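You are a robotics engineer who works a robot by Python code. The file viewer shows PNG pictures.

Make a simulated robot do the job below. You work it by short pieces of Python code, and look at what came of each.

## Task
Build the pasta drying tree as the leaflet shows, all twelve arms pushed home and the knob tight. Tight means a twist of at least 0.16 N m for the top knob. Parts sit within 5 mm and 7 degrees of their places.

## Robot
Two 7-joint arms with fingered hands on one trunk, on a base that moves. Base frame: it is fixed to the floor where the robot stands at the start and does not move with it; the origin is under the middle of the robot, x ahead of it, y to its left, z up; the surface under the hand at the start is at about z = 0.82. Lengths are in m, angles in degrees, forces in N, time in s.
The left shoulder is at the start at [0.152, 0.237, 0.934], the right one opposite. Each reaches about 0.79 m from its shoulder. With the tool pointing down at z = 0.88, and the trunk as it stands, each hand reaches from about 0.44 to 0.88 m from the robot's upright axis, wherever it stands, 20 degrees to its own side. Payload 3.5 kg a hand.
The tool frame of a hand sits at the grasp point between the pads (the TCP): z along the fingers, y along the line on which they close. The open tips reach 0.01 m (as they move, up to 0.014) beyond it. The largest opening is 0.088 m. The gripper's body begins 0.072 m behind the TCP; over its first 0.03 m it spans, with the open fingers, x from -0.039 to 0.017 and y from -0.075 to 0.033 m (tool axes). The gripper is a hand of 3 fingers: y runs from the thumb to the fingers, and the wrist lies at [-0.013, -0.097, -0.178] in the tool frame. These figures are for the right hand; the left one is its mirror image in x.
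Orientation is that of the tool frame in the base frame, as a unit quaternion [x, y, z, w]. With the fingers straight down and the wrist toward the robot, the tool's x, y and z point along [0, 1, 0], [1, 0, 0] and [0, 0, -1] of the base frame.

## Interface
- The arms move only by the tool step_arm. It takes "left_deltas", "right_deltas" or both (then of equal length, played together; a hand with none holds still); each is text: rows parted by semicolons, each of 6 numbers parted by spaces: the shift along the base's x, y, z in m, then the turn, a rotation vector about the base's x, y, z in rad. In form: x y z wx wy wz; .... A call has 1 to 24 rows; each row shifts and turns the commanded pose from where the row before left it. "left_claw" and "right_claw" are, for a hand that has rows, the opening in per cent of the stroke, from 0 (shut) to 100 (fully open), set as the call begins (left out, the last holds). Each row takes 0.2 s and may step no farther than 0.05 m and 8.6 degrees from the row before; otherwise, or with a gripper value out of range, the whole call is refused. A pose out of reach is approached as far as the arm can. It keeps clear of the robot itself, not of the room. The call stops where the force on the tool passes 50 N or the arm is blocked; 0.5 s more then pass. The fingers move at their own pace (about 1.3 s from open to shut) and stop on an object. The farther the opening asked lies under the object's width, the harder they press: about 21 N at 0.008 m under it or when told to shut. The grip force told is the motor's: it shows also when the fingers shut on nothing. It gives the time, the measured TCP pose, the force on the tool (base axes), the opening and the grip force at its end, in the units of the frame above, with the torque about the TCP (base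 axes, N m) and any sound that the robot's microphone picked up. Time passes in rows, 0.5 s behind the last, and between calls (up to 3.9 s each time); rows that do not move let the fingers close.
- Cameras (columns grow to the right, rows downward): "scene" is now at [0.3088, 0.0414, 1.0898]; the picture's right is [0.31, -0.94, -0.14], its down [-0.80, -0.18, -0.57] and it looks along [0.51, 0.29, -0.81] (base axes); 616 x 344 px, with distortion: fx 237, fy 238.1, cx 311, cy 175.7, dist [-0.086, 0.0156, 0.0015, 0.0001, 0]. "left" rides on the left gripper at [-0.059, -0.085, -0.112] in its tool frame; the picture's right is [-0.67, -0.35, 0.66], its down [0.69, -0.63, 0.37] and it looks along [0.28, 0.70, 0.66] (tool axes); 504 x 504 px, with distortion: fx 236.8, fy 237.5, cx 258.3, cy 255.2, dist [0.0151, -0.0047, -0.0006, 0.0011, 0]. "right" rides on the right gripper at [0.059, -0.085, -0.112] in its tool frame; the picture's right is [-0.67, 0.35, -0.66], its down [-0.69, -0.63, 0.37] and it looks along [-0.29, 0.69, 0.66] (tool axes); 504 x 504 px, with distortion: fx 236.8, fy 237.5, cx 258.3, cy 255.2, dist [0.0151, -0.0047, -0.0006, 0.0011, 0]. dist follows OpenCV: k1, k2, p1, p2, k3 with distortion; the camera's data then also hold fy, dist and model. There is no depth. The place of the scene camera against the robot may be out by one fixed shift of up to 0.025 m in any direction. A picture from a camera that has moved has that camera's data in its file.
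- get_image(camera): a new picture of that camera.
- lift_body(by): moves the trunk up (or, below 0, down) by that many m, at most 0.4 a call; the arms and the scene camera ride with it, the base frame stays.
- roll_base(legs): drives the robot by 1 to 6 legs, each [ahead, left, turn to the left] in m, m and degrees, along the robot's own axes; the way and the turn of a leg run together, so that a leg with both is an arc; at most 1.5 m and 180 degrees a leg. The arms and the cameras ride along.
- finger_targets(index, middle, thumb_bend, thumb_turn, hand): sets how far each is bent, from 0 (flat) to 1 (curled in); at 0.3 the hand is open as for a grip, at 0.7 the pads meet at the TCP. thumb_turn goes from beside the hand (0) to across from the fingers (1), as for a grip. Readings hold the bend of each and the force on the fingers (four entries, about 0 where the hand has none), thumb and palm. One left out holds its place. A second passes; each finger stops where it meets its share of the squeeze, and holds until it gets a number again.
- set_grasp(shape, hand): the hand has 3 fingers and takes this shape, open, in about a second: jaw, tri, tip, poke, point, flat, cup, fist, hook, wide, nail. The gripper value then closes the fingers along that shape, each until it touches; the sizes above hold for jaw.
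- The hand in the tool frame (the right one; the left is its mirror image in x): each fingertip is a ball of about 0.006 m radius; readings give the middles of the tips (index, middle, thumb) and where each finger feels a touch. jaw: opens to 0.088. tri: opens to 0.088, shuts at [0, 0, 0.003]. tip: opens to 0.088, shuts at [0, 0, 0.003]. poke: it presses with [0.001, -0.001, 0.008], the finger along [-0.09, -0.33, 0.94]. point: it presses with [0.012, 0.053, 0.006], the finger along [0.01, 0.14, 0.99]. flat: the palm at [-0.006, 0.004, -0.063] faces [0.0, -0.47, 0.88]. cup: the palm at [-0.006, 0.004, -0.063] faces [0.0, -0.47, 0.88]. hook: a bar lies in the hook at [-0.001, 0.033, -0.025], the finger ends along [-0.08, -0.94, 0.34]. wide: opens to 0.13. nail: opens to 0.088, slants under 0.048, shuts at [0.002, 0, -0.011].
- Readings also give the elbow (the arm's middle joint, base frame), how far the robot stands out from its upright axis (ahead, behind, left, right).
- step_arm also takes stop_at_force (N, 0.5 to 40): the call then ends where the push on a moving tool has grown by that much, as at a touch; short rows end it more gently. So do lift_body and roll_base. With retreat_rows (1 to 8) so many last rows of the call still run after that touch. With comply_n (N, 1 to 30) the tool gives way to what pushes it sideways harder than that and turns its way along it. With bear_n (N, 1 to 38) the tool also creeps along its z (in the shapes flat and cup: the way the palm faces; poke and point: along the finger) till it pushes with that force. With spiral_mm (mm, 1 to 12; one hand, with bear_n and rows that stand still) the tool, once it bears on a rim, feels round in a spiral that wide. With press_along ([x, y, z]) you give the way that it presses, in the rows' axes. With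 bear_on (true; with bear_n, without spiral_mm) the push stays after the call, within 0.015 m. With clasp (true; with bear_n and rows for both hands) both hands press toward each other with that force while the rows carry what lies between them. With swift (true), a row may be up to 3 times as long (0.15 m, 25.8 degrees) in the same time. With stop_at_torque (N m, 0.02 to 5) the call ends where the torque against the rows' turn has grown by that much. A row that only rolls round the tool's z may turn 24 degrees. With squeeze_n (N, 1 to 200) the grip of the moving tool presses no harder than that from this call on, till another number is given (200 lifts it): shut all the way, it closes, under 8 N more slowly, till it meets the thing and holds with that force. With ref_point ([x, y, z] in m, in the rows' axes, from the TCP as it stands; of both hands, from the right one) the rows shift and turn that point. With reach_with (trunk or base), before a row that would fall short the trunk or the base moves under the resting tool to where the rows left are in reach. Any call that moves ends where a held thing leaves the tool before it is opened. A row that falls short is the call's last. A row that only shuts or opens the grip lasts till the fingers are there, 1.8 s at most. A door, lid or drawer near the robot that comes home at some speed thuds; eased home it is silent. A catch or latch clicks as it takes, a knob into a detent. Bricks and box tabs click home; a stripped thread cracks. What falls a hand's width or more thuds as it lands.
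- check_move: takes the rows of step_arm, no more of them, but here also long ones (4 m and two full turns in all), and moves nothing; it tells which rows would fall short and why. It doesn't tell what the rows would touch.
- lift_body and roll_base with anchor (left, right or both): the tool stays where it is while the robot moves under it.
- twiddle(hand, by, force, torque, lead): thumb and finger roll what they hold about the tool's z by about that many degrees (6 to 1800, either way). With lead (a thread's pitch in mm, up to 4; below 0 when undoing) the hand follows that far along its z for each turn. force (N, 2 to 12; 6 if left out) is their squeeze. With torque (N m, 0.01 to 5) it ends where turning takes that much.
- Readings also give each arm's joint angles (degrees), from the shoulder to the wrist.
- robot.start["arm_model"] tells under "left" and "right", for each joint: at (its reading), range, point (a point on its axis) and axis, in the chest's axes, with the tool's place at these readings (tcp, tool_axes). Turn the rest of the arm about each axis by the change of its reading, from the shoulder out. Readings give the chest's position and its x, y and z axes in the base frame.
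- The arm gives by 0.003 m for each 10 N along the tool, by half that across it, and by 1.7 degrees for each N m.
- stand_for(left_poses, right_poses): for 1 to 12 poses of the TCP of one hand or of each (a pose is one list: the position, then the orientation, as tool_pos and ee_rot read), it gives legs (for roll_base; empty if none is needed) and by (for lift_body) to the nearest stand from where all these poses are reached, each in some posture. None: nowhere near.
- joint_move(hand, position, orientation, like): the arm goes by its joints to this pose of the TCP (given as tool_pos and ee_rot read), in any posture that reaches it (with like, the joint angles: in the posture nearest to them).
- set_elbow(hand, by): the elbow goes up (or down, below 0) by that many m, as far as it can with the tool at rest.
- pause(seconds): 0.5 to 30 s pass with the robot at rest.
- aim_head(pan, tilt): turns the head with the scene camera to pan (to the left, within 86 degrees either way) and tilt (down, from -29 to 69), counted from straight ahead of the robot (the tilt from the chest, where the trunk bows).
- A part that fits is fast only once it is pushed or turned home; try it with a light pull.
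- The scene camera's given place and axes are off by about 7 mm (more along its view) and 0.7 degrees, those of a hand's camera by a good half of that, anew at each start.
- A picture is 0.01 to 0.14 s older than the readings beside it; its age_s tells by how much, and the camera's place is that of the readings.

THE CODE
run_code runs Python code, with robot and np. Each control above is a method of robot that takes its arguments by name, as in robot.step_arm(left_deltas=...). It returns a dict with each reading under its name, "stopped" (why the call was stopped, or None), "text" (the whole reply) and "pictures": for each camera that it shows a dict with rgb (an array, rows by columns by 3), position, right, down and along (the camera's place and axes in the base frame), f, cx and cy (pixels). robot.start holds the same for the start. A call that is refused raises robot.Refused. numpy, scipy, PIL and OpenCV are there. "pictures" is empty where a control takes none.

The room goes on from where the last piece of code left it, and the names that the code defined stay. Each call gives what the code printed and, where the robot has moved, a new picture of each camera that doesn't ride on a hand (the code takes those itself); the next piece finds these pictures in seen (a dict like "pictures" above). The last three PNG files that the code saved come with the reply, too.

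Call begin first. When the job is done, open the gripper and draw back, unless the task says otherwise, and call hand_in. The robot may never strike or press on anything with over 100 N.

Request:
begin()

```text
The code runs in /workdir/runs/start0.
clock: 0.0
left_tool_pos: [0.4535, 0.3294, 1.0531]
left_ee_rot: [0.706, 0.708, -0.001, 0.0]
left_wrist_force: [1.3, 0.5, -0.5]
left_wrist_torque: [-0.01, -0.03, -0.02]
left_opening: 0.088
left_grasp_force: 0.0
left_shape: jaw
left_bend: [0.3, 0.3, 0.3, 0.97]
left_finger forces: [0.0, 0.0, 0.0, 0.0, 0.0, 0.1]
left_fingertips: [[-0.0051, 0.0485, 0.0021], [0.0087, 0.0504, 0.0027], [-0.0004, -0.0494, 0.0014]]
left_joint angles: [64.1, 135.1, -4.3, 112.3, 149.6, -89.5, 57.8]
left_elbow: [0.1171, 0.4644, 1.1302]
right_tool_pos: [0.4045, -0.0315, 1.1129]
right_ee_rot: [0.707, 0.707, -0.001, -0.001]
right_wrist_force: [-0.3, 0.6, 0.2]
right_wrist_torque: [-0.02, -0.04, 0.0]
right_opening: 0.0875
right_grasp_force: 0.0
right_shape: jaw
right_bend: [0.3, 0.3, 0.3, 0.97]
right_finger forces: [0.0, 0.1, 0.0, 0.0, 0.1, 0.1]
right_fingertips: [[0.0041, 0.0491, 0.0021], [-0.009, 0.0502, 0.0029], [-0.0007, -0.0499, 0.0004]]
right_joint angles: [169.5, 57.0, -77.0, 104.5, -112.7, 127.0, -139.6]
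right_elbow: [0.3061, -0.3191, 1.2113]
trunk travel left (down, up): [-0.05, 0.405]
robot x, y, heading: [-0.0007, -0.0005, -0.3]
stands out: [0.518, 0.247, 0.546, 0.378]
chest position: [0.0998, -0.0, 0.947]
chest axes: [[0.9084, -0.0004, -0.4182], [0.0, 1.0, -0.001], [0.4182, 0.0009, 0.9084]]
head pan, tilt: [20.0, 31.5]
at 0 s; pictures: scene
```

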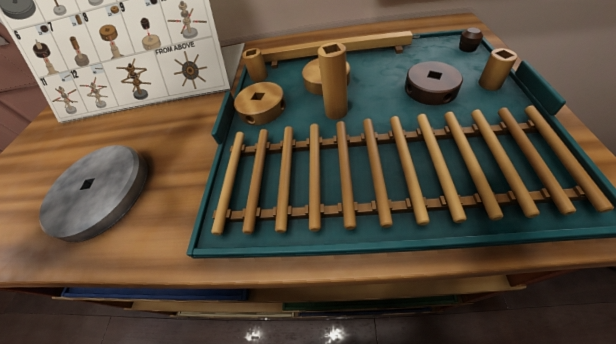

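```python
import numpy as np, cv2, os, time
from PIL import Image
print(robot.start.keys())
print(robot.start['arm_model'])
def save(p,name,scale=1):
    im=Image.fromarray(p['rgb'])
    if scale!=1: im=im.resize((int(im.width*scale),int(im.height*scale)),Image.LANCZOS)
    im.save(name)
for c in ['scene','left','right']:
    r=robot.get_image(camera=c)
    print(c, {k:v for k,v in r['pictures'][c].items() if k!='rgb'})
    save(r['pictures'][c],c+'.png',2)
print(r.keys())
```

```text
dict_keys(['stopped', 'text', 'clock', 'left_tool_pos', 'left_ee_rot', 'left_wrist_force', 'left_wrist_torque', 'left_opening', 'left_grasp_force', 'left_shape', 'left_bend', 'left_finger forces', 'left_fingertips', 'left_joint angles', 'left_elbow', 'right_tool_pos', 'right_ee_rot', 'right_wrist_force', 'right_wrist_torque', 'right_opening', 'right_grasp_force', 'right_shape', 'right_bend', 'right_finger forces', 'right_fingertips', 'right_joint angles', 'right_elbow', 'trunk travel left (down, up)', 'robot x, y, heading', 'stands out', 'chest position', 'chest axes', 'head pan, tilt', 'pictures', 'arm_model'])
{'left': {'at': [64.12, 135.13, -4.32, 112.3, 149.58, -89.46, 57.83], 'range': [[-66.0, 170.0], [-23.0, 147.0], [-147.0, 147.0], [2.0, 144.0], [-164.0, 164.0], [-164.0, 164.0], [-172.0, 172.0]], 'point': [[0.0359, 0.1721, 0.0002], [0.0537, 0.2362, 0.011], [0.0154, 0.3069, 0.0522], [-0.0597, 0.4655, 0.1725], [-0.0093, 0.4378, 0.2493], [0.1104, 0.3399, 0.367], [0.1589, 0.34, 0.3411]], 'axis': [[0.0016, -0.9551, -0.2964], [0.4331, -0.2665, 0.861], [0.4237, -0.7829, -0.4555], [0.7606, 0.5806, -0.2904], [-0.6158, 0.5038, -0.6058], [-0.7859, -0.462, -0.411], [-0.8821, -0.0011, 0.4711]], 'slides': [False, False, False, False, False, False, False], 'tcp': [0.2732, 0.3274, 0.2465], 'tool_axes':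 [[-0.0013, 1.0, 0.0], [0.9071, 0.0012, 0.421], [0.421, 0.0005, -0.9071]]}, 'right': {'at': [169.53, 57.0, -76.95, 104.45, -112.74, 126.97, -139.63], 'range': [[-66.0, 170.0], [-23.0, 147.0], [-147.0, 147.0], [2.0, 144.0], [-164.0, 164.0], [-164.0, 164.0], [-172.0, 172.0]], 'point': [[0.036, -0.1739, -0.0001], [0.0395, -0.2297, 0.0376], [0.0518, -0.2649, 0.1199], [0.0773, -0.3207, 0.3236], [0.0674, -0.2357, 0.367], [0.0399, -0.0459, 0.3989], [0.0884, -0.0459, 0.373]], 'axis': [[-0.0008, -0.9556, 0.2947], [0.9841, -0.0531, -0.1697], [0.1361, -0.3892, 0.911], [-0.9845, -0.1559, 0.0804], [-0.1412, 0.9763, 0.1642], [0.1757, 0.6605, -0.73], [0.8817, 0.0012, -0.4719]], 'slides': [False, False, False, False, False, False, False], 'tcp': [0.2025, -0.033, 0.2783], 'tool_axes': [[-0.001, 1.0, 0.0008], [0.9074, 0.0005, 0.4202], [0.4202, 0.0012, -0.9075]]}}
scene {'position': array([0.3088, 0.0414, 1.0898]), 'right': array([ 0.3101, -0.9401, -0.1418]), 'down': array([-0.8029, -0.1791, -0.5685]), 'along': array([ 0.509 ,  0.2902, -0.8104]), 'f': 237.0, 'cx': 311.0, 'cy': 175.7, 'fy': 238.1, 'dist': array([-0.086 ,  0.0156,  0.0015,  0.0001,  0.    ]), 'model': 'radial', 'age_s': 0.031}
left {'position': array([0.3692, 0.2687, 1.1653]), 'right': array([-0.3497, -0.6723, -0.6525]), 'down': array([-0.631 ,  0.6838, -0.3664]), 'along': array([ 0.6925,  0.2835, -0.6634]), 'f': 236.8, 'cx': 258.3, 'cy': 255.2, 'fy': 237.5, 'dist': array([ 0.0151, -0.0047, -0.0006,  0.0011,  0.    ]), 'model': 'radial', 'age_s': 0.034}
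right {'position': array([0.3202, 0.0287, 1.2255]), 'right': array([ 0.3504, -0.67  ,  0.6545]), 'down': array([-0.6302, -0.6857, -0.3644]), 'along': array([ 0.6928, -0.2847, -0.6624]), 'f': 236.8, 'cx': 258.3, 'cy': 255.2, 'fy': 237.5, 'dist': array([ 0.0151, -0.0047, -0.0006,  0.0011,  0.    ]), 'model': 'radial', 'age_s': 0.025}
dict_keys(['stopped', 'text', 'taken', 'pictures'])
at 0 s; pictures: scene.png, left.png, right.png
```

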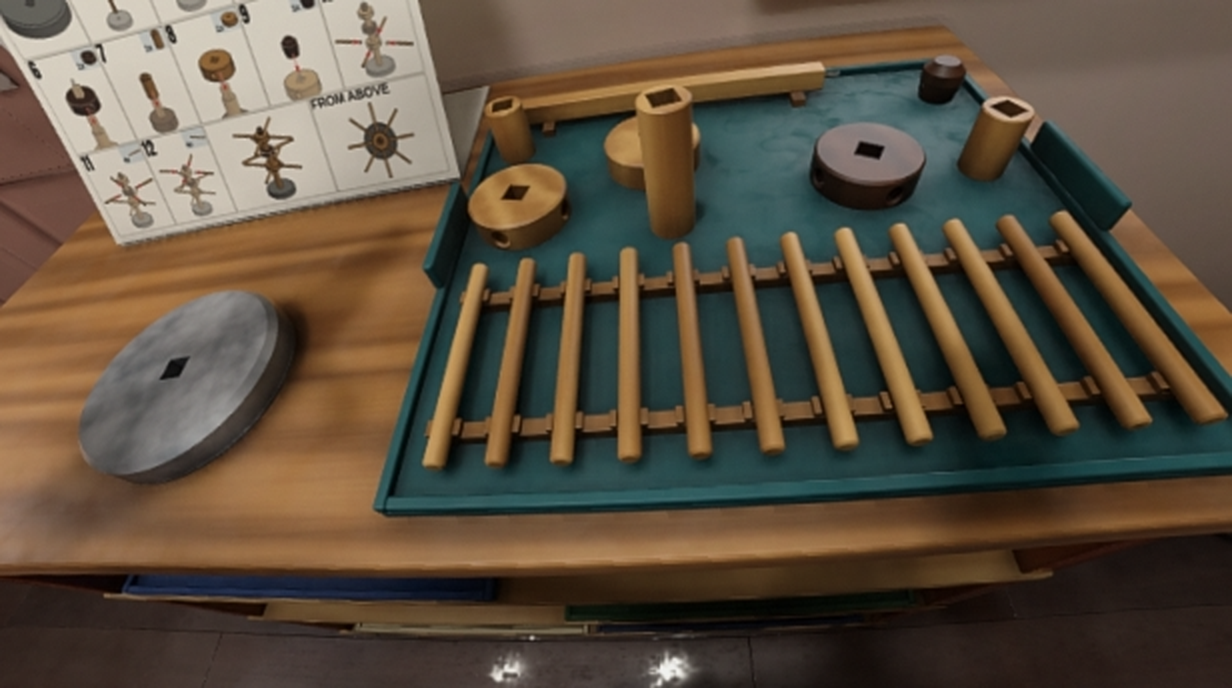

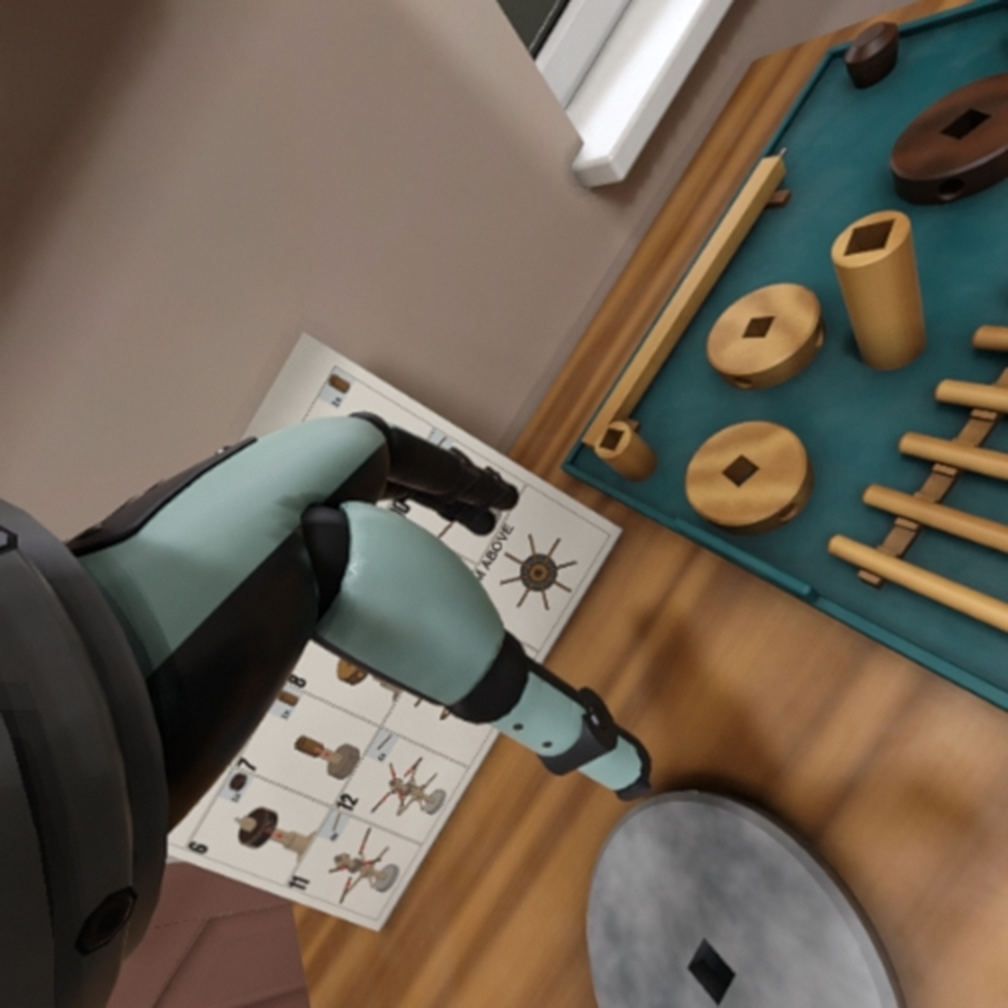

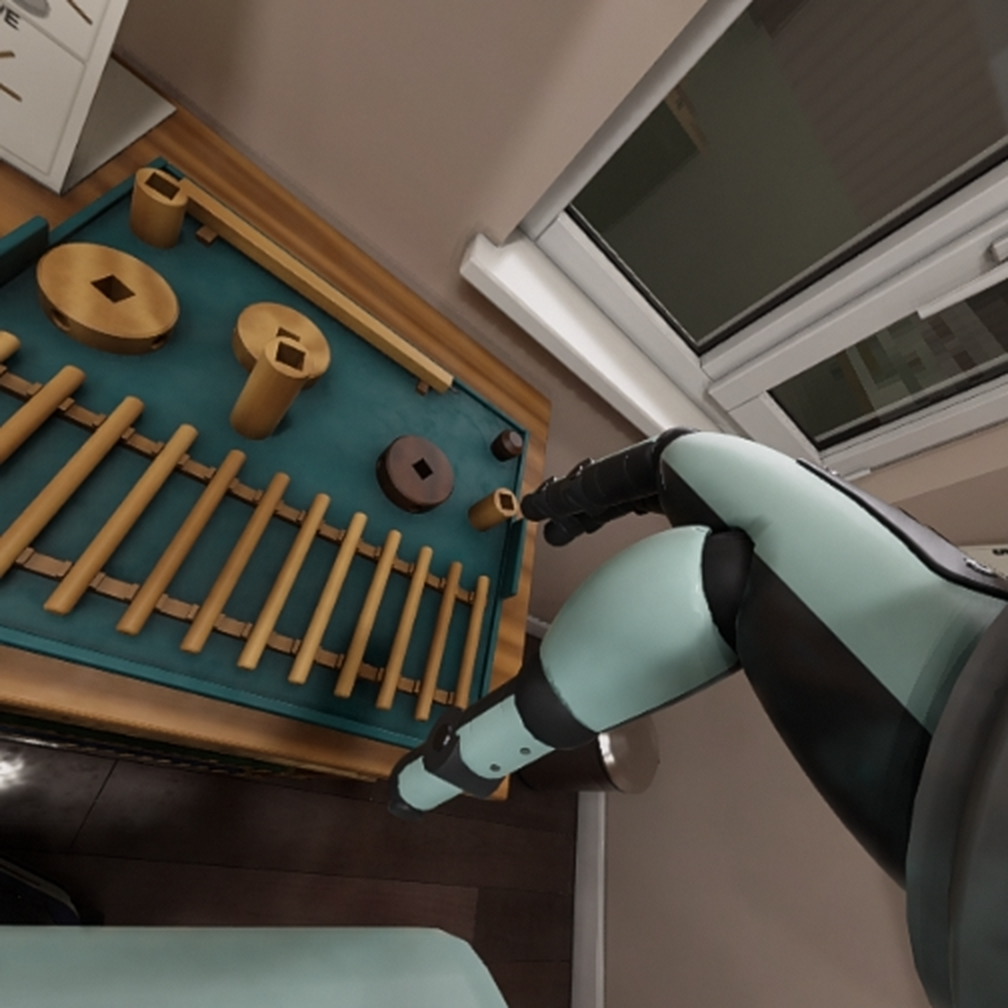

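```python
from scipy.spatial.transform import Rotation as R
r=robot.aim_head(pan=42,tilt=5)
print(r['text'])
p=robot.get_image(camera='scene')['pictures']['scene']
save(p,'scene.png',3)
```

```text
clock: 1.3
left_tool_pos: [0.453, 0.3297, 1.0534]
left_ee_rot: [0.706, 0.708, -0.001, 0.0]
left_wrist_force: [-0.1, 0.1, -0.4]
left_wrist_torque: [0.01, 0.03, -0.01]
left_opening: 0.088
left_grasp_force: 0.0
left_shape: jaw
left_bend: [0.3, 0.3, 0.3, 0.97]
left_finger forces: [0.1, 0.1, 0.1, 0.1, 0.0, 0.0]
left_fingertips: [[-0.0051, 0.0485, 0.0021], [0.0087, 0.0504, 0.0027], [-0.0004, -0.0494, 0.0014]]
left_joint angles: [64.2, 135.2, -4.4, 112.2, 149.8, -89.6, 57.8]
left_elbow: [0.1173, 0.465, 1.1281]
right_tool_pos: [0.4044, -0.0312, 1.1131]
right_ee_rot: [0.707, 0.707, -0.002, -0.001]
right_wrist_force: [-0.4, 0.1, 0.5]
right_wrist_torque: [-0.01, -0.01, 0.02]
right_opening: 0.0875
right_grasp_force: 0.1
right_shape: jaw
right_bend: [0.3, 0.3, 0.3, 0.97]
right_finger forces: [0.1, 0.1, 0.0, 0.0, 0.0, 0.1]
right_fingertips: [[0.0041, 0.0491, 0.0021], [-0.009, 0.0502, 0.0029], [-0.0007, -0.0499, 0.0004]]
right_joint angles: [169.6, 56.9, -77.0, 104.3, -112.7, 127.0, -139.7]
right_elbow: [0.3025, -0.3197, 1.2098]
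trunk travel left (down, up): [-0.05, 0.405]
robot x, y, heading: [-0.0007, -0.0005, -0.3]
stands out: [0.518, 0.247, 0.546, 0.377]
chest position: [0.0998, 0.0001, 0.9469]
chest axes: [[0.9084, -0.0004, -0.4182], [0.0, 1.0, -0.001], [0.4182, 0.0009, 0.9084]]
head pan, tilt: [42.0, 4.9]
at 1 s; pictures: scene, scene.png
```

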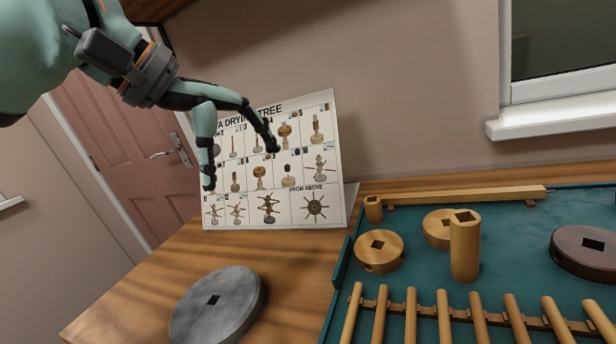

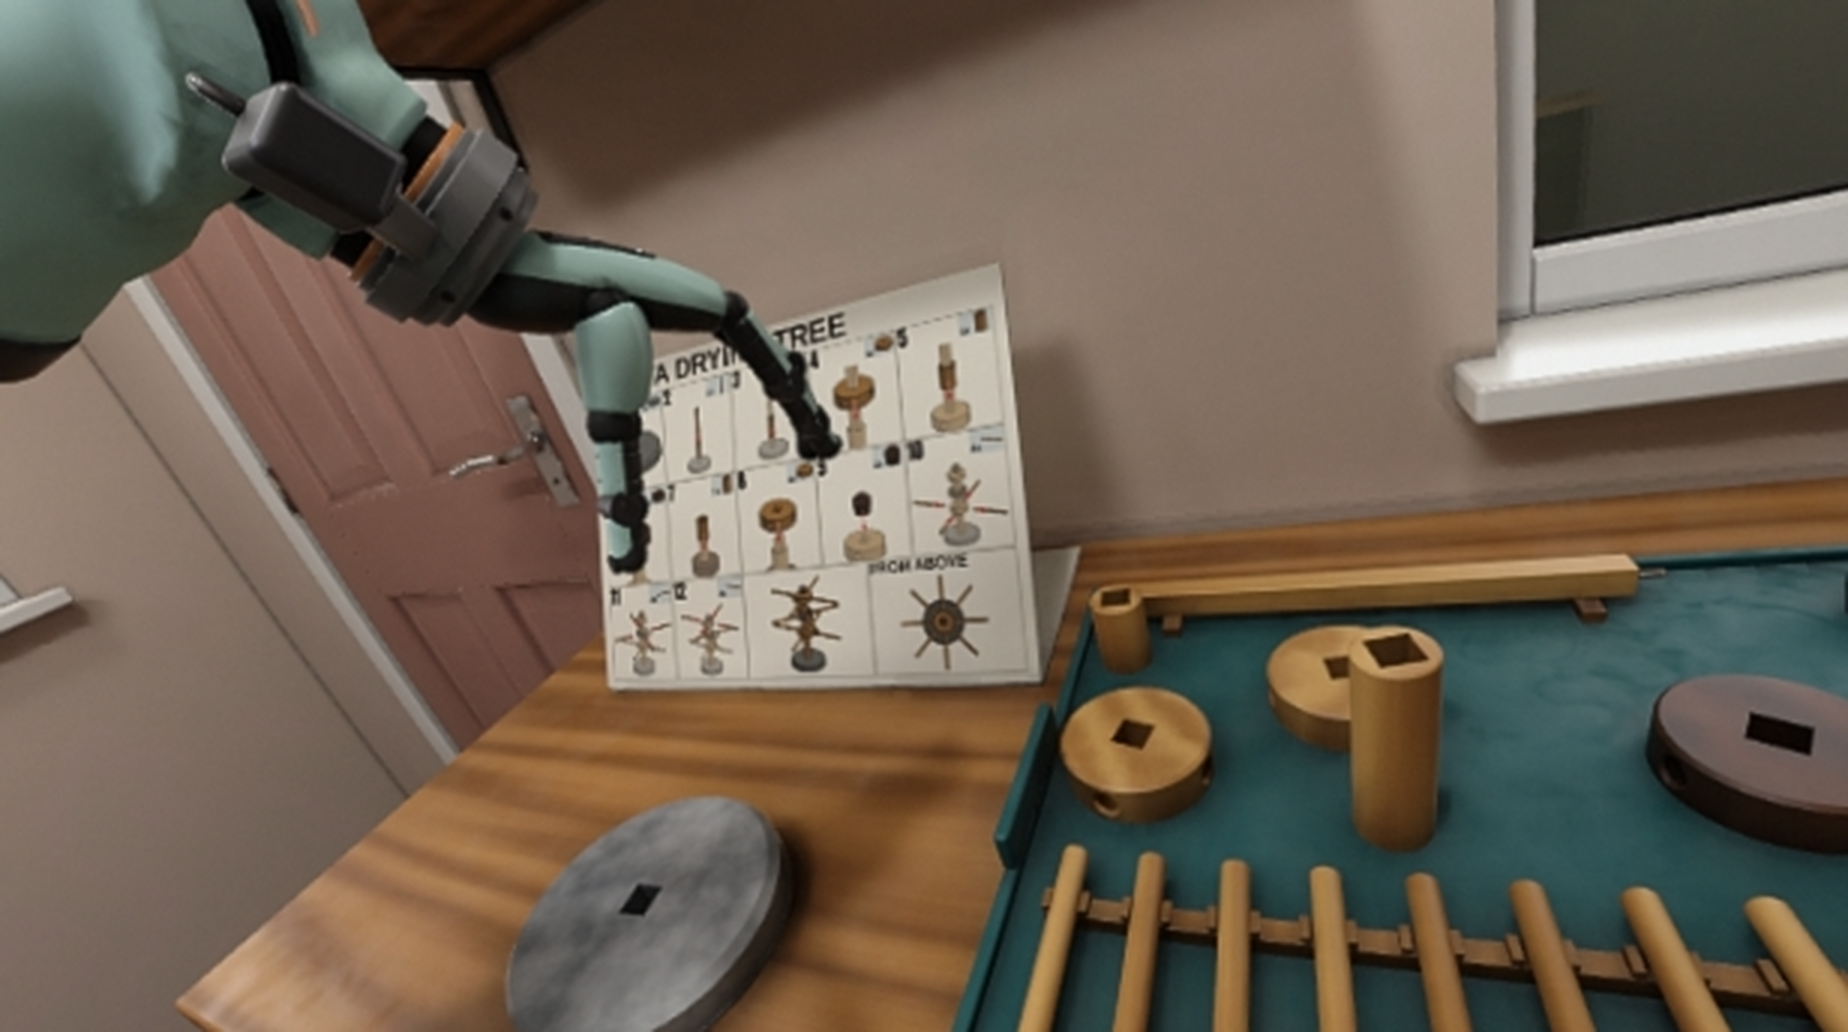

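```python
def K(p): return np.array([[p['f'],0,p['cx']],[0,p['fy'],p['cy']],[0,0,1.]])
def Rc(p):
    M=np.array([p['right'],p['down'],p['along']],float).T
    u,s,vt=np.linalg.svd(M); return u@vt
def ray(p,uv):
    uv=np.array(uv,float).reshape(-1,1,2)
    n=cv2.undistortPointsIter(uv,K(p),np.array(p['dist'],float),None,None,(cv2.TERM_CRITERIA_COUNT|cv2.TERM_CRITERIA_EPS,100,1e-9)).reshape(-1,2)
    d=np.c_[n,np.ones(len(n))]@Rc(p).T
    return d/np.linalg.norm(d,axis=1,keepdims=True)
def hit(p,uv,z):
    d=ray(p,uv); o=np.array(p['position'])
    t=(z-o[2])/d[:,2]
    X=o+d*t[:,None]
    return X[0] if len(X)==1 else X
def proj(p,X):
    X=np.array(X,float).reshape(-1,3)
    Xc=(X-p['position'])@Rc(p)
    uv,_=cv2.projectPoints(Xc,np.zeros(3),np.zeros(3),K(p),np.array(p['dist'],float))
    uv=uv.reshape(-1,2)
    return uv[0] if len(uv)==1 else uv
def tri(obs):
    A=np.zeros((3,3));b=np.zeros(3)
    for p,uv in obs:
        d=ray(p,uv)[0];M=np.eye(3)-np.outer(d,d);A+=M;b+=M@p['position']
    X=np.linalg.solve(A,b)
    return X,[np.round(proj(p,X)-np.array(uv),1) for p,uv in obs]
def pic(c): return robot.get_image(camera=c)['pictures'][c]
np.set_printoptions(precision=4,suppress=True,linewidth=150)
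def us(uv,s): return (np.array(uv,float)+0.5)/s-0.5
S1=p
S0=robot.start['pictures']['scene']
print(hit(S1,us([[610,688],[1042,682],[1080,547],[180,1003]],3),0.82))
print('base',hit(S1,us([642,900],3),0.845), hit(S0,us([175,368],2),0.845))
print('tray',hit(S0,us([[380,510],[1232,475],[925,62],[490,120]],2),0.83))
print('table',hit(S0,us([[0,573],[1232,525],[945,27]],2),0.82))
print('arms',hit(S0,us([[480,265],[434,466],[1058,212],[1215,415]],2),0.845))
print('post',hit(S0,us([[525,110],[825,72]],2),0.845))
```

```text
[[0.4931 0.8016 0.82  ]
 [0.6492 0.3708 0.82  ]
 [0.8432 0.4435 0.82  ]
 [0.1139 0.7854 0.82  ]]
base [0.3667 0.4744 0.845 ] [0.3678 0.4844 0.845 ]
tray [[ 0.3286  0.244   0.83  ]
 [ 0.469  -0.2059  0.83  ]
 [ 0.9127 -0.0726  0.83  ]
 [ 0.7502  0.3904  0.83  ]]
table [[ 0.1973  0.5214  0.82  ]
 [ 0.4457 -0.2065  0.82  ]
 [ 1.0375 -0.1063  0.82  ]]
arms [[ 0.517   0.2666  0.845 ]
 [ 0.3604  0.2136  0.845 ]
 [ 0.6504 -0.1454  0.845 ]
 [ 0.4943 -0.1949  0.845 ]]
post [[0.7461 0.3366 0.845 ]
 [0.8442 0.0319 0.845 ]]
at 1 s; pictures: none, as the robot has not moved
```

```python
LAST=r
def st():
    return LAST
def upd(r):
    global LAST
    if 'left_tool_pos' in r: LAST=r
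    return r
def pose(h,r=None):
    r=r or LAST
    return np.array(r[h+'_tool_pos'],float), R.from_quat(r[h+'_ee_rot'])
def rows_txt(rows): return '; '.join(' '.join('%.6f'%v for v in row) for row in rows)
def mkrows(p0,R0,p1,R1,step=0.03,ang=7.0,n=None):
    dp=np.array(p1)-p0; rv=(R1*R0.inv()).as_rotvec()
    if n is None: n=int(max(1,np.ceil(np.linalg.norm(dp)/step),np.ceil(np.degrees(np.linalg.norm(rv))/ang)))
    return [np.r_[dp/n,rv/n] for i in range(n)]
def brief(r,h):
    p,Rr=pose(h,r)
    print(h,'pos',p,'F',r[h+'_wrist_force'],'T',r[h+'_wrist_torque'],'open',r[h+'_opening'],'gf',r[h+'_grasp_force'],'J',r[h+'_joint angles'],'stop',r['stopped'])
    known=set(robot.start.keys())
    ex=[l for l in r['text'].split('\n') if l.split(':')[0] not in known and l.strip()]
    if ex: print('   >>',' | '.join(ex))
def step(h,rows,claw=None,quiet=False,**kw):
    a={h+'_deltas':rows_txt(rows)}
    if claw is not None: a[h+'_claw']=claw
    a.update(kw)
    r=upd(robot.step_arm(**a))
    if not quiet: brief(r,h)
    return r
def goto(h,p1=None,R1=None,stp=0.03,ang=7.0,claw=None,quiet=False,**kw):
    p0,R0=pose(h)
    if p1 is None: p1=p0
    if R1 is None: R1=R0
    rows=mkrows(p0,R0,p1,R1,stp,ang)
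    r=None
    for i in range(0,len(rows),24):
        r=step(h,rows[i:i+24],claw,quiet=True,**kw)
        if r['stopped']: break
    if not quiet or r['stopped']:
        brief(r,h)
        p,Rr=pose(h); print('   err mm',np.round((p-p1)*1000,1),'deg',np.round(np.degrees((Rr*R1.inv()).as_rotvec()),1))
    return r
def check(h,wps,verbose=True):
    p0,R0=pose(h); rows=[]
    for p1,R1 in wps:
        rows.append(np.r_[np.array(p1)-p0,(R1*R0.inv()).as_rotvec()]); p0,R0=np.array(p1),R1
    r=robot.check_move(**{h+'_deltas':rows_txt(rows)})
    if verbose: print(r['text'])
    return r
RD=R.from_matrix(np.array([[0,1,0],[1,0,0],[0,0,-1.]]).T)
def Rz(a): return R.from_euler('z',a,degrees=True)
def Ry(a): return R.from_euler('y',a,degrees=True)
def Rx(a): return R.from_euler('x',a,degrees=True)
Rt=Rz(35)*Ry(-15)*RD
pt=np.array([0.42,0.60,1.0])
r=check('left',[(pt,Rt)])
print(r.keys())
```

```text
every row is in reach
left fingertips at the last pose, as now bent (base frame): [[0.462, 0.622, 1.012], [0.455, 0.634, 1.012], [0.381, 0.572, 0.988]]
dict_keys(['stopped', 'text', 'every row is in reach', 'left fingertips at the last pose, as now bent (base frame)', 'pictures'])
at 1 s; pictures: scene
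```

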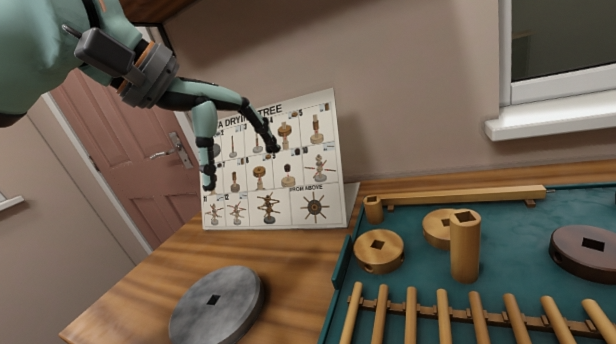

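```python
L0=pic('left')
TR,e=tri([(S1,us([1000,264],3)),(L0,us([304,334],2))]);print(TR,e)
BR,e=tri([(S1,us([1042,682],3)),(L0,us([622,526],2))]);print(BR,e)
BL,e=tri([(S1,us([610,688],3)),(L0,us([378,932],2))]);print(BL,e)
X,e=tri([(S1,us([642,900],3)),(L0,us([712,970],2))]);print('base',X,e)
CAM={'left':dict(p=np.array([-0.059,-0.085,-0.112])),'right':dict(p=np.array([0.059,-0.085,-0.112]))}
for h in ['left','right']:
    q=pic(h); P,Rr=pose(h)
    CAM[h]['R']=Rr.inv().as_matrix()@Rc(q); CAM[h]['p2']=Rr.inv().apply(q['position']-P)
    CAM[h]['q']={k:v for k,v in q.items() if k!='rgb'}
    print(CAM[h]['R'],CAM[h]['p2'])
def vcam(h,P,Rr):
    q=dict(CAM[h]['q']); M=Rr.as_matrix()@CAM[h]['R']
    q.update(position=np.array(P)+Rr.apply(CAM[h]['p2']),right=M[:,0],down=M[:,1],along=M[:,2]); return q
TL=BL+TR-BR
for pt,Rt in [([0.42,0.60,1.0],Rz(35)*Ry(-15)*RD),([0.45,0.62,0.93],Rz(35)*Ry(-15)*RD),([0.42,0.64,0.95],Rz(45)*Ry(-20)*RD)]:
    print(proj(vcam('left',pt,Rt),[BL,BR,TR,TL]).round())
```

```text
[0.7137 0.3708 1.1008] [array([-0.8,  5.5]), array([-6. , -7.2])]
[0.5869 0.3231 0.8742] [array([-1.8,  2.6]), array([-1.6, -3.5])]
[0.4499 0.6314 0.8985] [array([-0.5,  0.2]), array([ 0.1, -1.1])]
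base [0.3578 0.4085 0.8966] [array([-0.3,  0.2]), array([-0.2, -0.7])]
[[-0.6711  0.6857  0.282 ]
 [-0.3514 -0.6291  0.6934]
 [ 0.6528  0.3663  0.6631]] [-0.0605 -0.0844 -0.1121]
[[-0.6702 -0.6855 -0.2845]
 [ 0.3484 -0.629   0.6949]
 [-0.6553  0.3666  0.6604]] [ 0.0601 -0.0847 -0.1123]
[[322. 322.]
 [681.  99.]
 [369.  23.]
 [155. 109.]]
[[   283.    322.]
 [-35972.  18149.]
 [-49896. 162079.]
 [    53.     30.]]
[[ 3.3600e+02  2.9900e+02]
 [ 2.8259e+07 -1.0722e+07]
 [ 8.0550e+08 -1.7223e+09]
 [ 1.4600e+02  2.0000e+00]]
at 1 s; pictures: none, as the robot has not moved
```

```python
VIEWS={}
def snap(c,name=None,scale=2,fn=None):
    q=pic(c)
    if c!='scene':
        q['tool']=pose(c)
    q['cam']=c
    q['chest']=(LAST['chest position'],LAST['chest axes']); q['head']=LAST['head pan, tilt']
    if name: VIEWS[name]=q
    if scale: save(q,fn or ((name or c)+'.png'),scale)
    return q
L0=snap('left','L0',0); R0=snap('right','R0',0)
r=goto('left',[0.38,0.55,1.05],Rz(25)*Ry(-10)*RD)
L1=snap('left','L1')
```

```text
left pos [0.3816 0.5503 1.0521] F [-0.4, 0.1, 0.4] T [-0.03, 0.01, 0.0] open 0.088 gf 0.0 J [119.8, 142.1, -56.7, 107.9, 130.3, -102.7, 54.7] stop None
   >> left joints allow a turn about the tool's z of: [60.0, -100.0]
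   err mm [1.6 0.3 2.1] deg [-0.  -0.1 -0.2]
at 4 s; pictures: scene, L1.png
```

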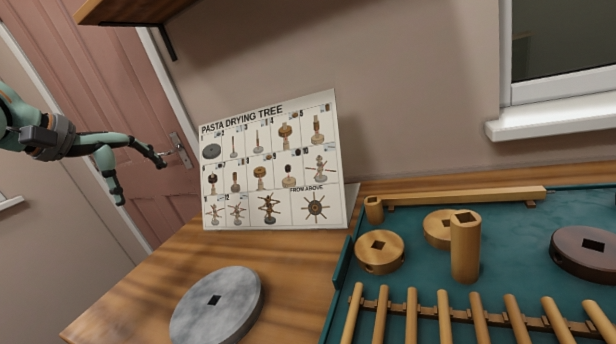

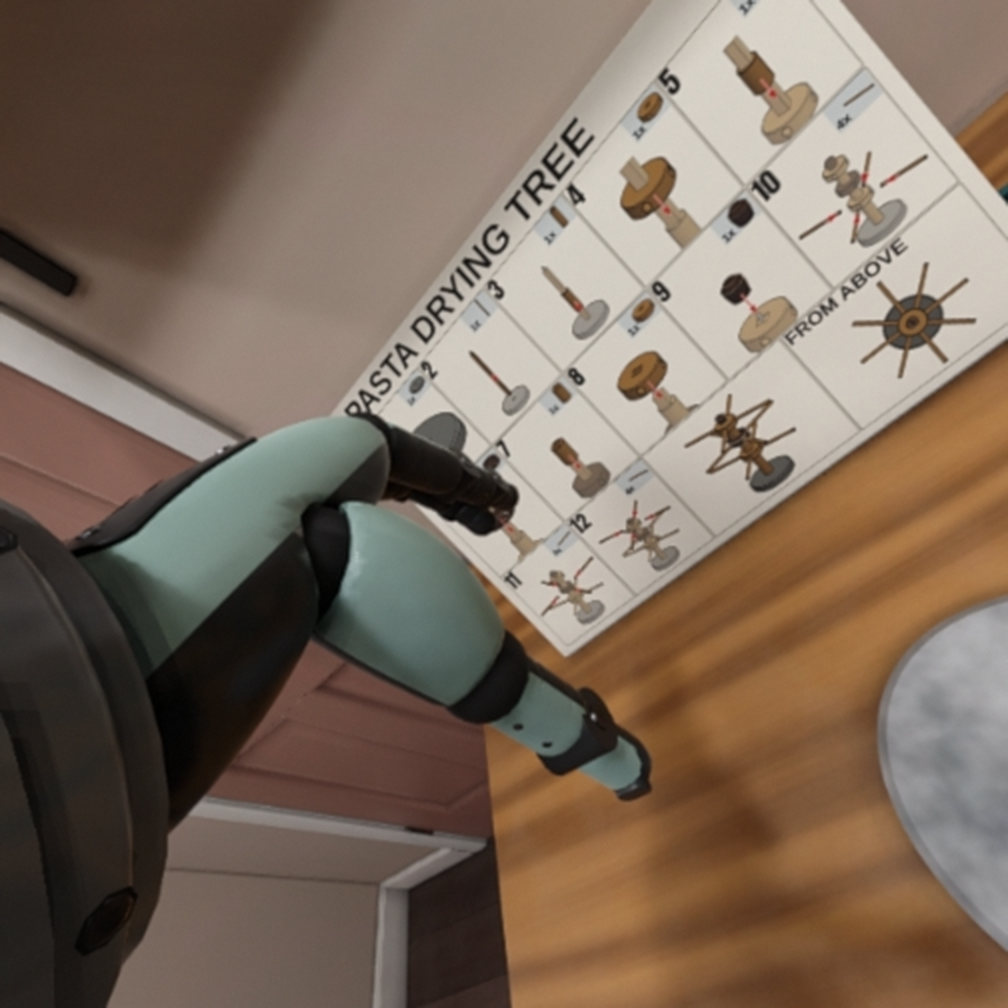

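```python
BL,e=tri([(L1,us([567,657],2)),(L0,us([378,932],2))]);print(BL,e)
FA,e=tri([(L1,us([912,321],2)),(L0,us([538,573],2))]);print(FA,e)
X,e=tri([(L1,us([590,611],2)),(L0,us([382,877],2))]);print(X,e)
X,e=tri([(L1,us([590,480],2)),(L0,us([342,761],2))]);print(X,e)
print(hit(L0,us([622,526],2),BL[2]))
```

```text
[0.469  0.7252 0.8292] [array([-0.2, -0.3]), array([0.3, 0.2])]
[0.6126 0.4097 0.8618] [array([0.1, 0.1]), array([-0.1, -0. ])]
[0.4959 0.6849 0.8476] [array([-0.6, -0.8]), array([0.8, 0.6])]
[0.5664 0.6285 0.916 ] [array([-0.3, -0.3]), array([0.4, 0.2])]
[0.6126 0.333  0.8292]
at 4 s; pictures: none, as the robot has not moved
```

```python
BR=hit(L0,us([622,526],2),BL[2])
ex=(BR-BL)/np.linalg.norm(BR-BL)
v=X-BL; ey=v-ex*(v@ex); ey/=np.linalg.norm(ey); nn=np.cross(ex,ey); print(ex,ey,nn)
def warp(q,o,ex,ey,w,h,res,name=None):
    xs=np.arange(0,w,res); ys=np.arange(h,0,-res)
    G=o+xs[None,:,None]*ex+ys[:,None,None]*ey
    Xc=(G.reshape(-1,3)-q['position'])@Rc(q)
    x=Xc[:,0]/Xc[:,2]; y=Xc[:,1]/Xc[:,2]; k1,k2,p1,p2,k3=q['dist']; r2=x*x+y*y
    f=1+k1*r2+k2*r2*r2
    u=(x*f+2*p1*x*y+p2*(r2+2*x*x))*q['f']+q['cx']; v=(y*f+p1*(r2+2*y*y)+2*p2*x*y)*q['fy']+q['cy']
    bad=(Xc[:,2]<=0)|(r2>4); u[bad]=-10
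    im=cv2.remap(q['rgb'],u.reshape(G.shape[:2]).astype('f4'),v.reshape(G.shape[:2]).astype('f4'),cv2.INTER_CUBIC)
    if name: Image.fromarray(im).save(name)
    return im
warp(L1,BL,ex,ey,0.43,0.32,0.0003,'w1.png')
for pt,Rt in [([0.44,0.62,0.93],Rz(45)*Ry(-20)*RD),([0.45,0.60,0.92],Rz(30)*Ry(-20)*RD),([0.48,0.55,0.95],Rz(25)*Ry(-10)*RD)]:
    vc=vcam('left',pt,Rt)
    print(proj(vc,[BL,BR,BR+0.3*ey,BL+0.3*ey]).round(), (np.array(pt)-BL)@nn,(vc['position']-BL)@nn)
```

```text
[ 0.344 -0.939  0.   ] [0.5233 0.1917 0.8303] [-0.7796 -0.2856  0.5573]
[[    284.     320.]
 [-277060.   91298.]
 [ -22732.   54611.]
 [    164.     114.]] 0.10877930187214961 0.21888973297431855
[[ 254.  349.]
 [ 746.   14.]
 [ 400. -282.]
 [ 121.  163.]] 0.10112203690384539 0.23137004833159666
[[ 230.  380.]
 [ 621.  106.]
 [ 326. -212.]
 [  72.  211.]] 0.1087343237756441 0.24270337068711187
at 4 s; pictures: w1.png
```

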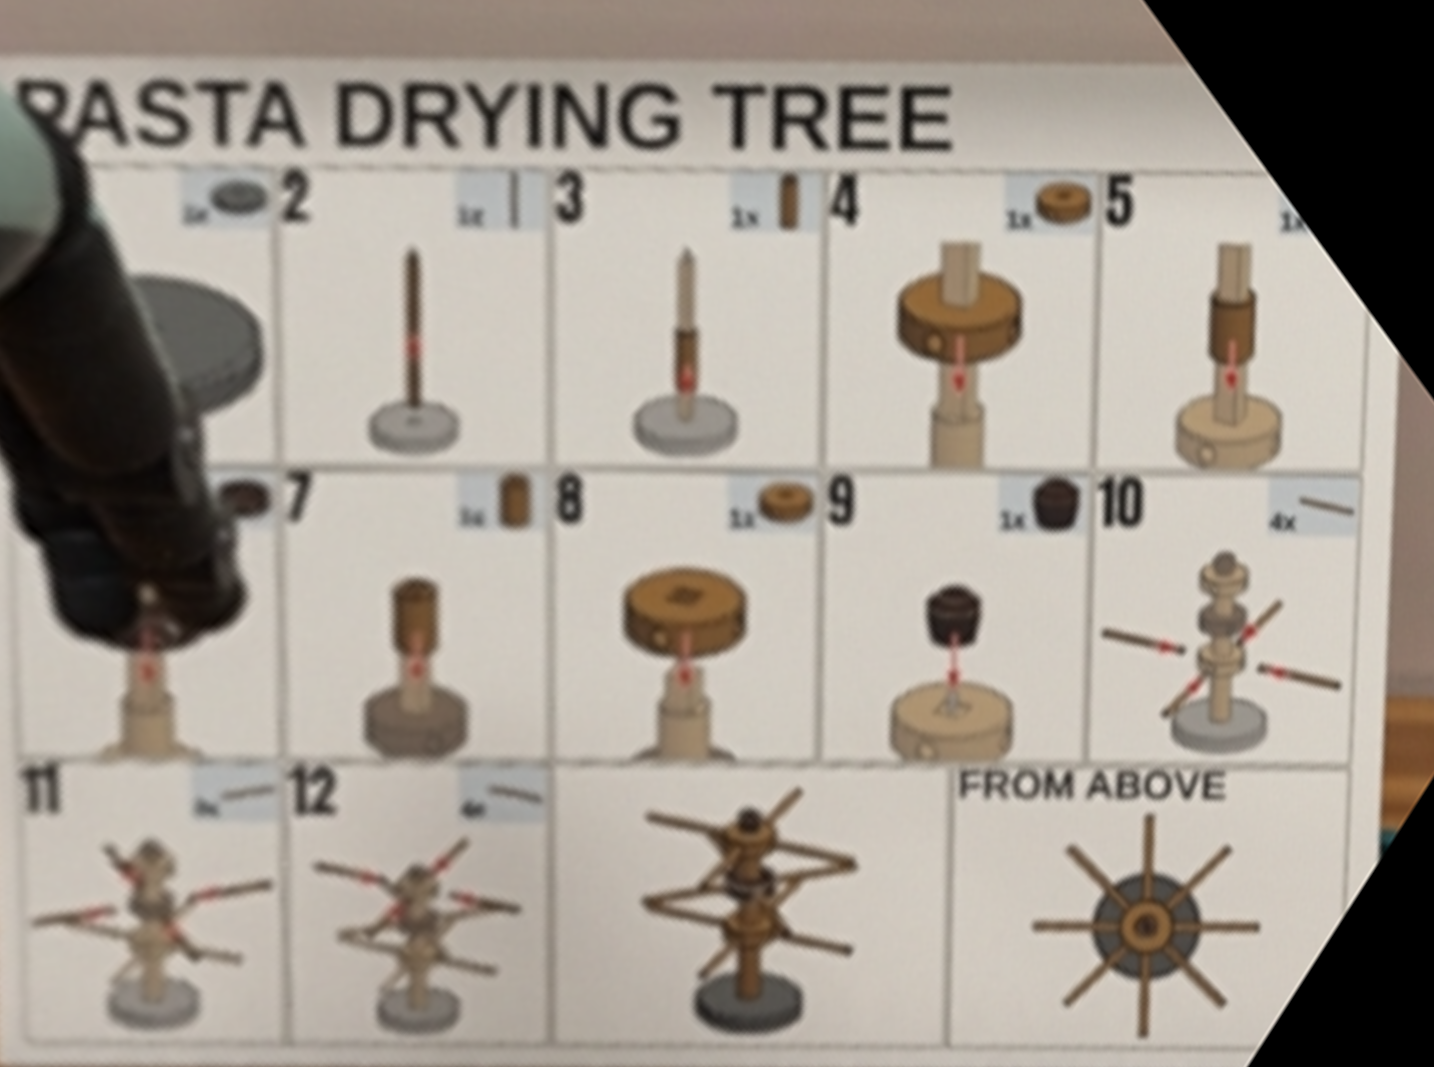

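```python
r=goto('left',[0.44,0.66,0.95],Rz(45)*Ry(-15)*RD)
L2=snap('left','L2',0)
warp(L2,BL,ex,ey,0.43,0.32,0.0003,'w2.png')
r=goto('left',[0.49,0.54,0.92],Rz(35)*Ry(-10)*RD)
L3=snap('left','L3',0)
warp(L3,BL,ex,ey,0.43,0.32,0.0003,'w3.png')
```

```text
left pos [0.4375 0.6574 0.9485] F [0.5, -0.2, -0.1] T [0.03, 0.0, -0.03] open 0.088 gf 0.0 J [120.8, 139.7, -83.1, 105.6, 94.0, -76.4, 63.5] stop None
   >> left joints allow a turn about the tool's z of: [100.0, -70.0]
   err mm [-2.5 -2.6 -1.5] deg [-0.   0.1 -0.1]
left pos [0.4903 0.5397 0.922 ] F [0.3, 0.7, -0.6] T [-0.02, 0.01, 0.02] open 0.088 gf 0.1 J [119.2, 131.5, -81.4, 118.2, 96.8, -82.1, 77.1] stop None
   >> left joints allow a turn about the tool's z of: [100.0, -60.0]
   err mm [ 0.3 -0.3  2. ] deg [0.1 0.1 0.4]
at 7 s; pictures: scene, w2.png, w3.png
```

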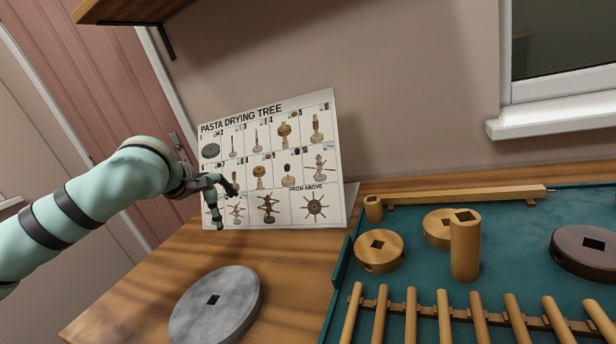

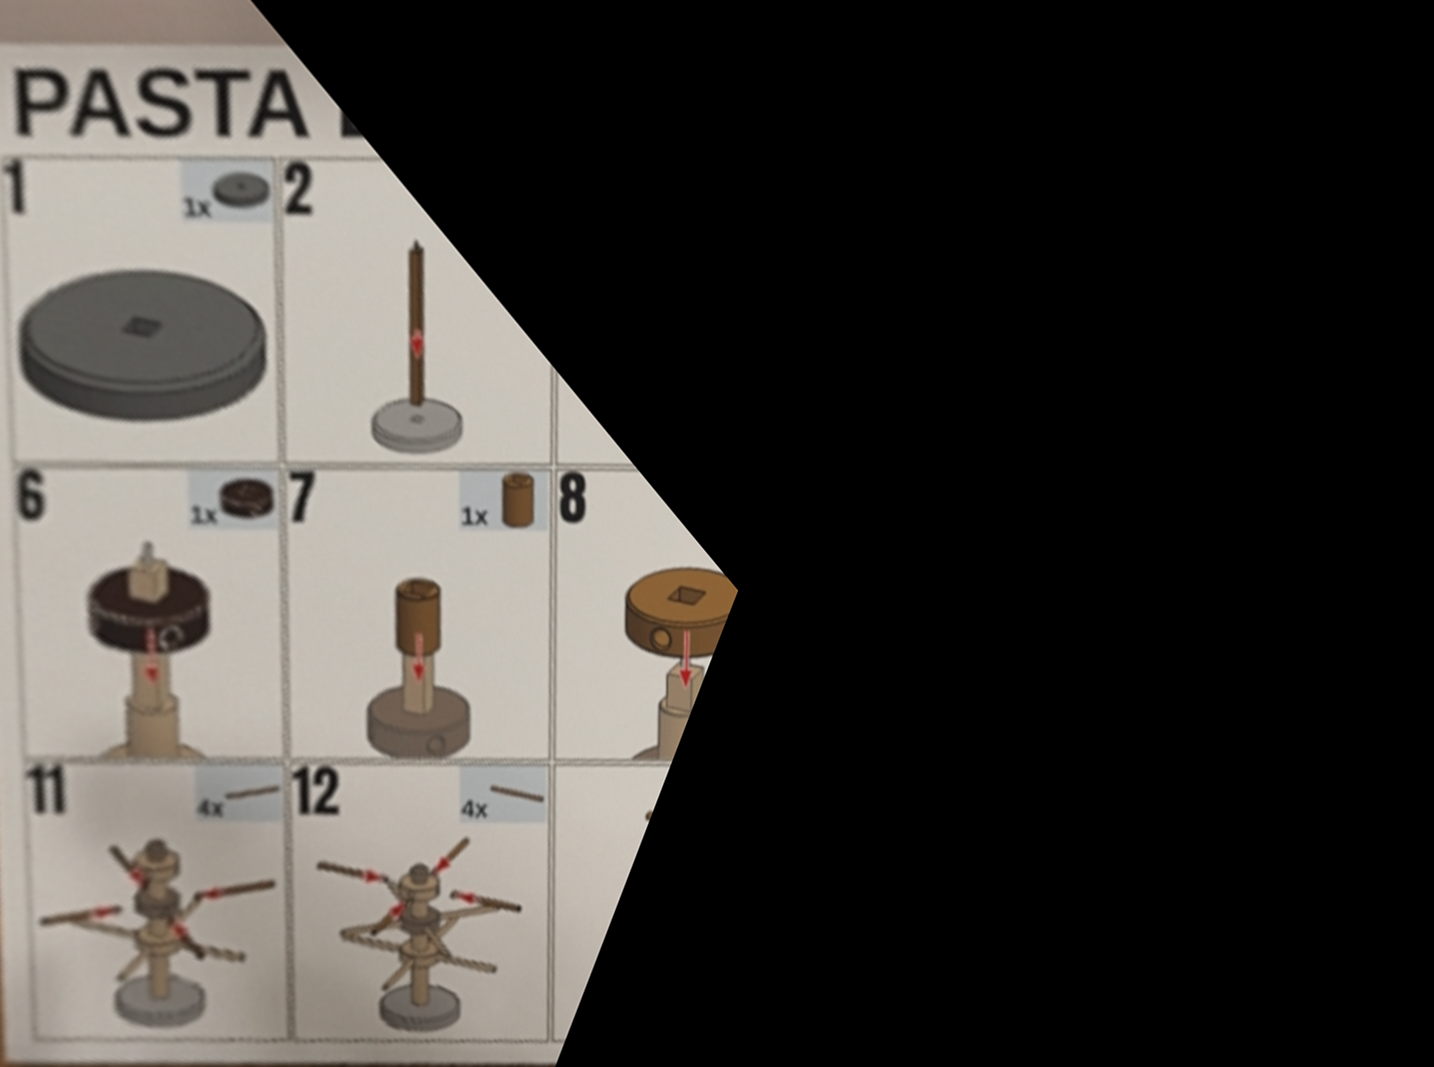

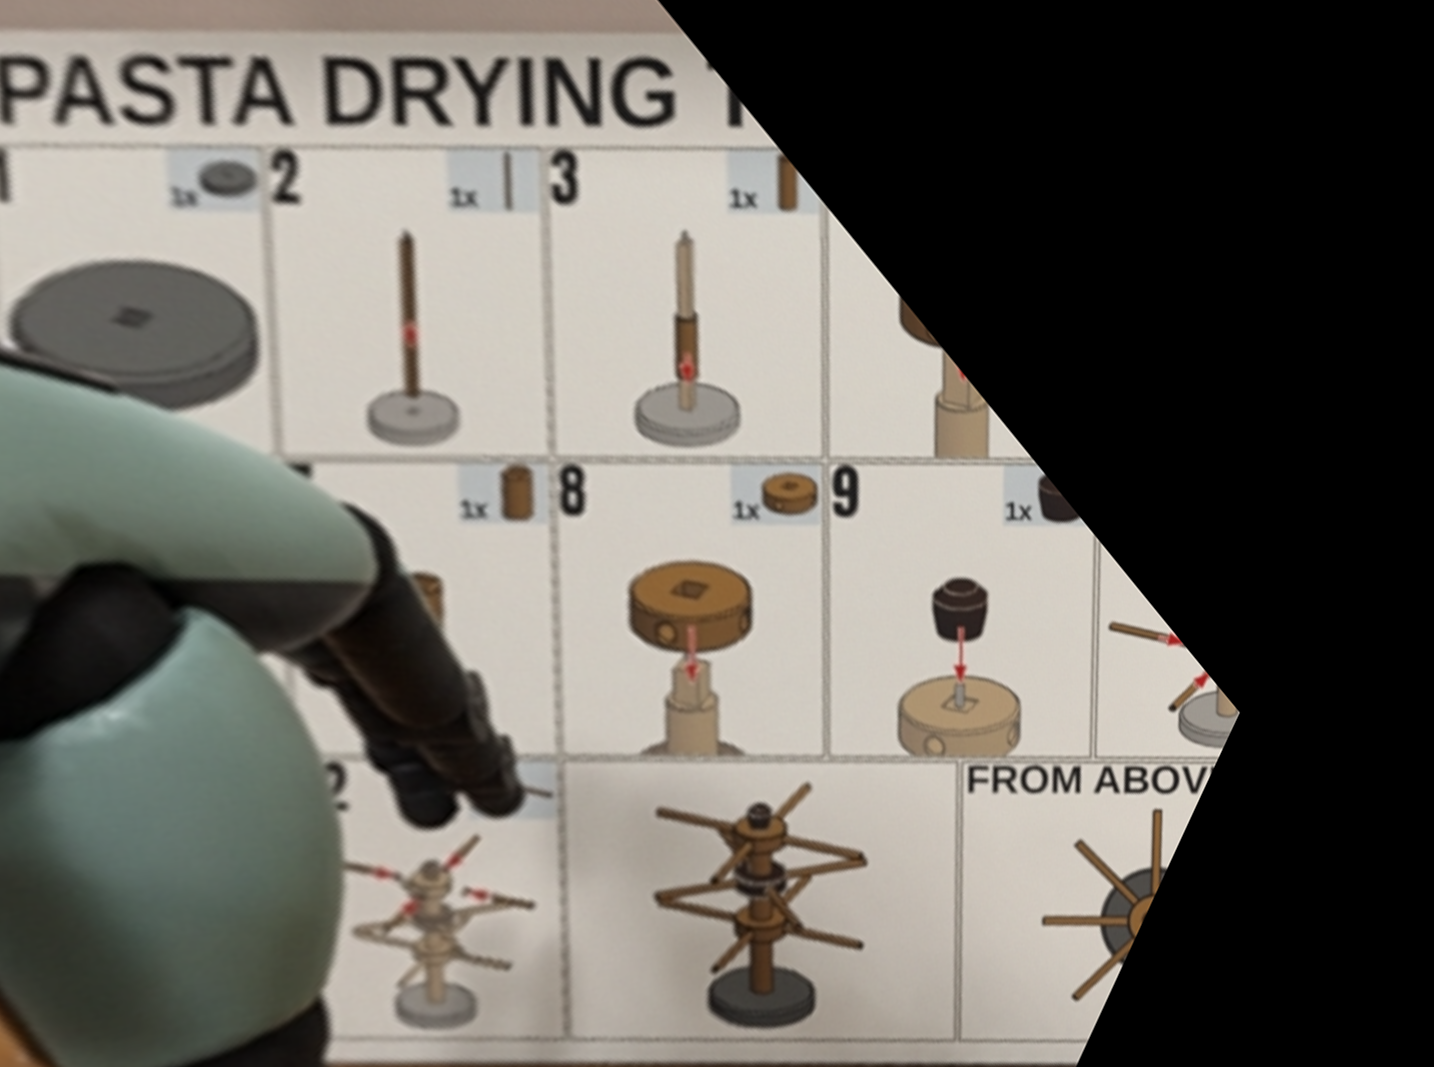

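```python
r=goto('left',[0.40,0.55,0.98],Rz(20)*RD)
L4=snap('left','L4',0)
r=goto('left',[0.40,0.50,0.97],Rz(0)*Ry(10)*RD)
L5=snap('left','L5',2)
r=upd(robot.aim_head(pan=30,tilt=20))
S2=snap('scene','S2',3)
```

```text
left pos [0.399  0.5504 0.9788] F [0.3, 0.3, 0.0] T [0.0, 0.0, 0.0] open 0.088 gf 0.1 J [122.2, 140.6, -70.0, 109.0, 130.1, -99.3, 49.1] stop None
   >> left joints allow a turn about the tool's z of: [50.0, -110.0]
   err mm [-1.   0.4 -1.2] deg [ 0.  -0.2 -0.2]
left pos [0.4004 0.5019 0.9712] F [1.0, -0.4, 0.7] T [0.0, 0.03, -0.01] open 0.088 gf 0.0 J [120.6, 134.3, -68.5, 107.3, 145.9, -109.5, 40.7] stop None
   >> left joints allow a turn about the tool's z of: [30.0, -110.0]
   err mm [0.4 1.9 1.2] deg [-0.1  0.1 -0.2]
at 11 s; pictures: scene, L5.png, S2.png
```

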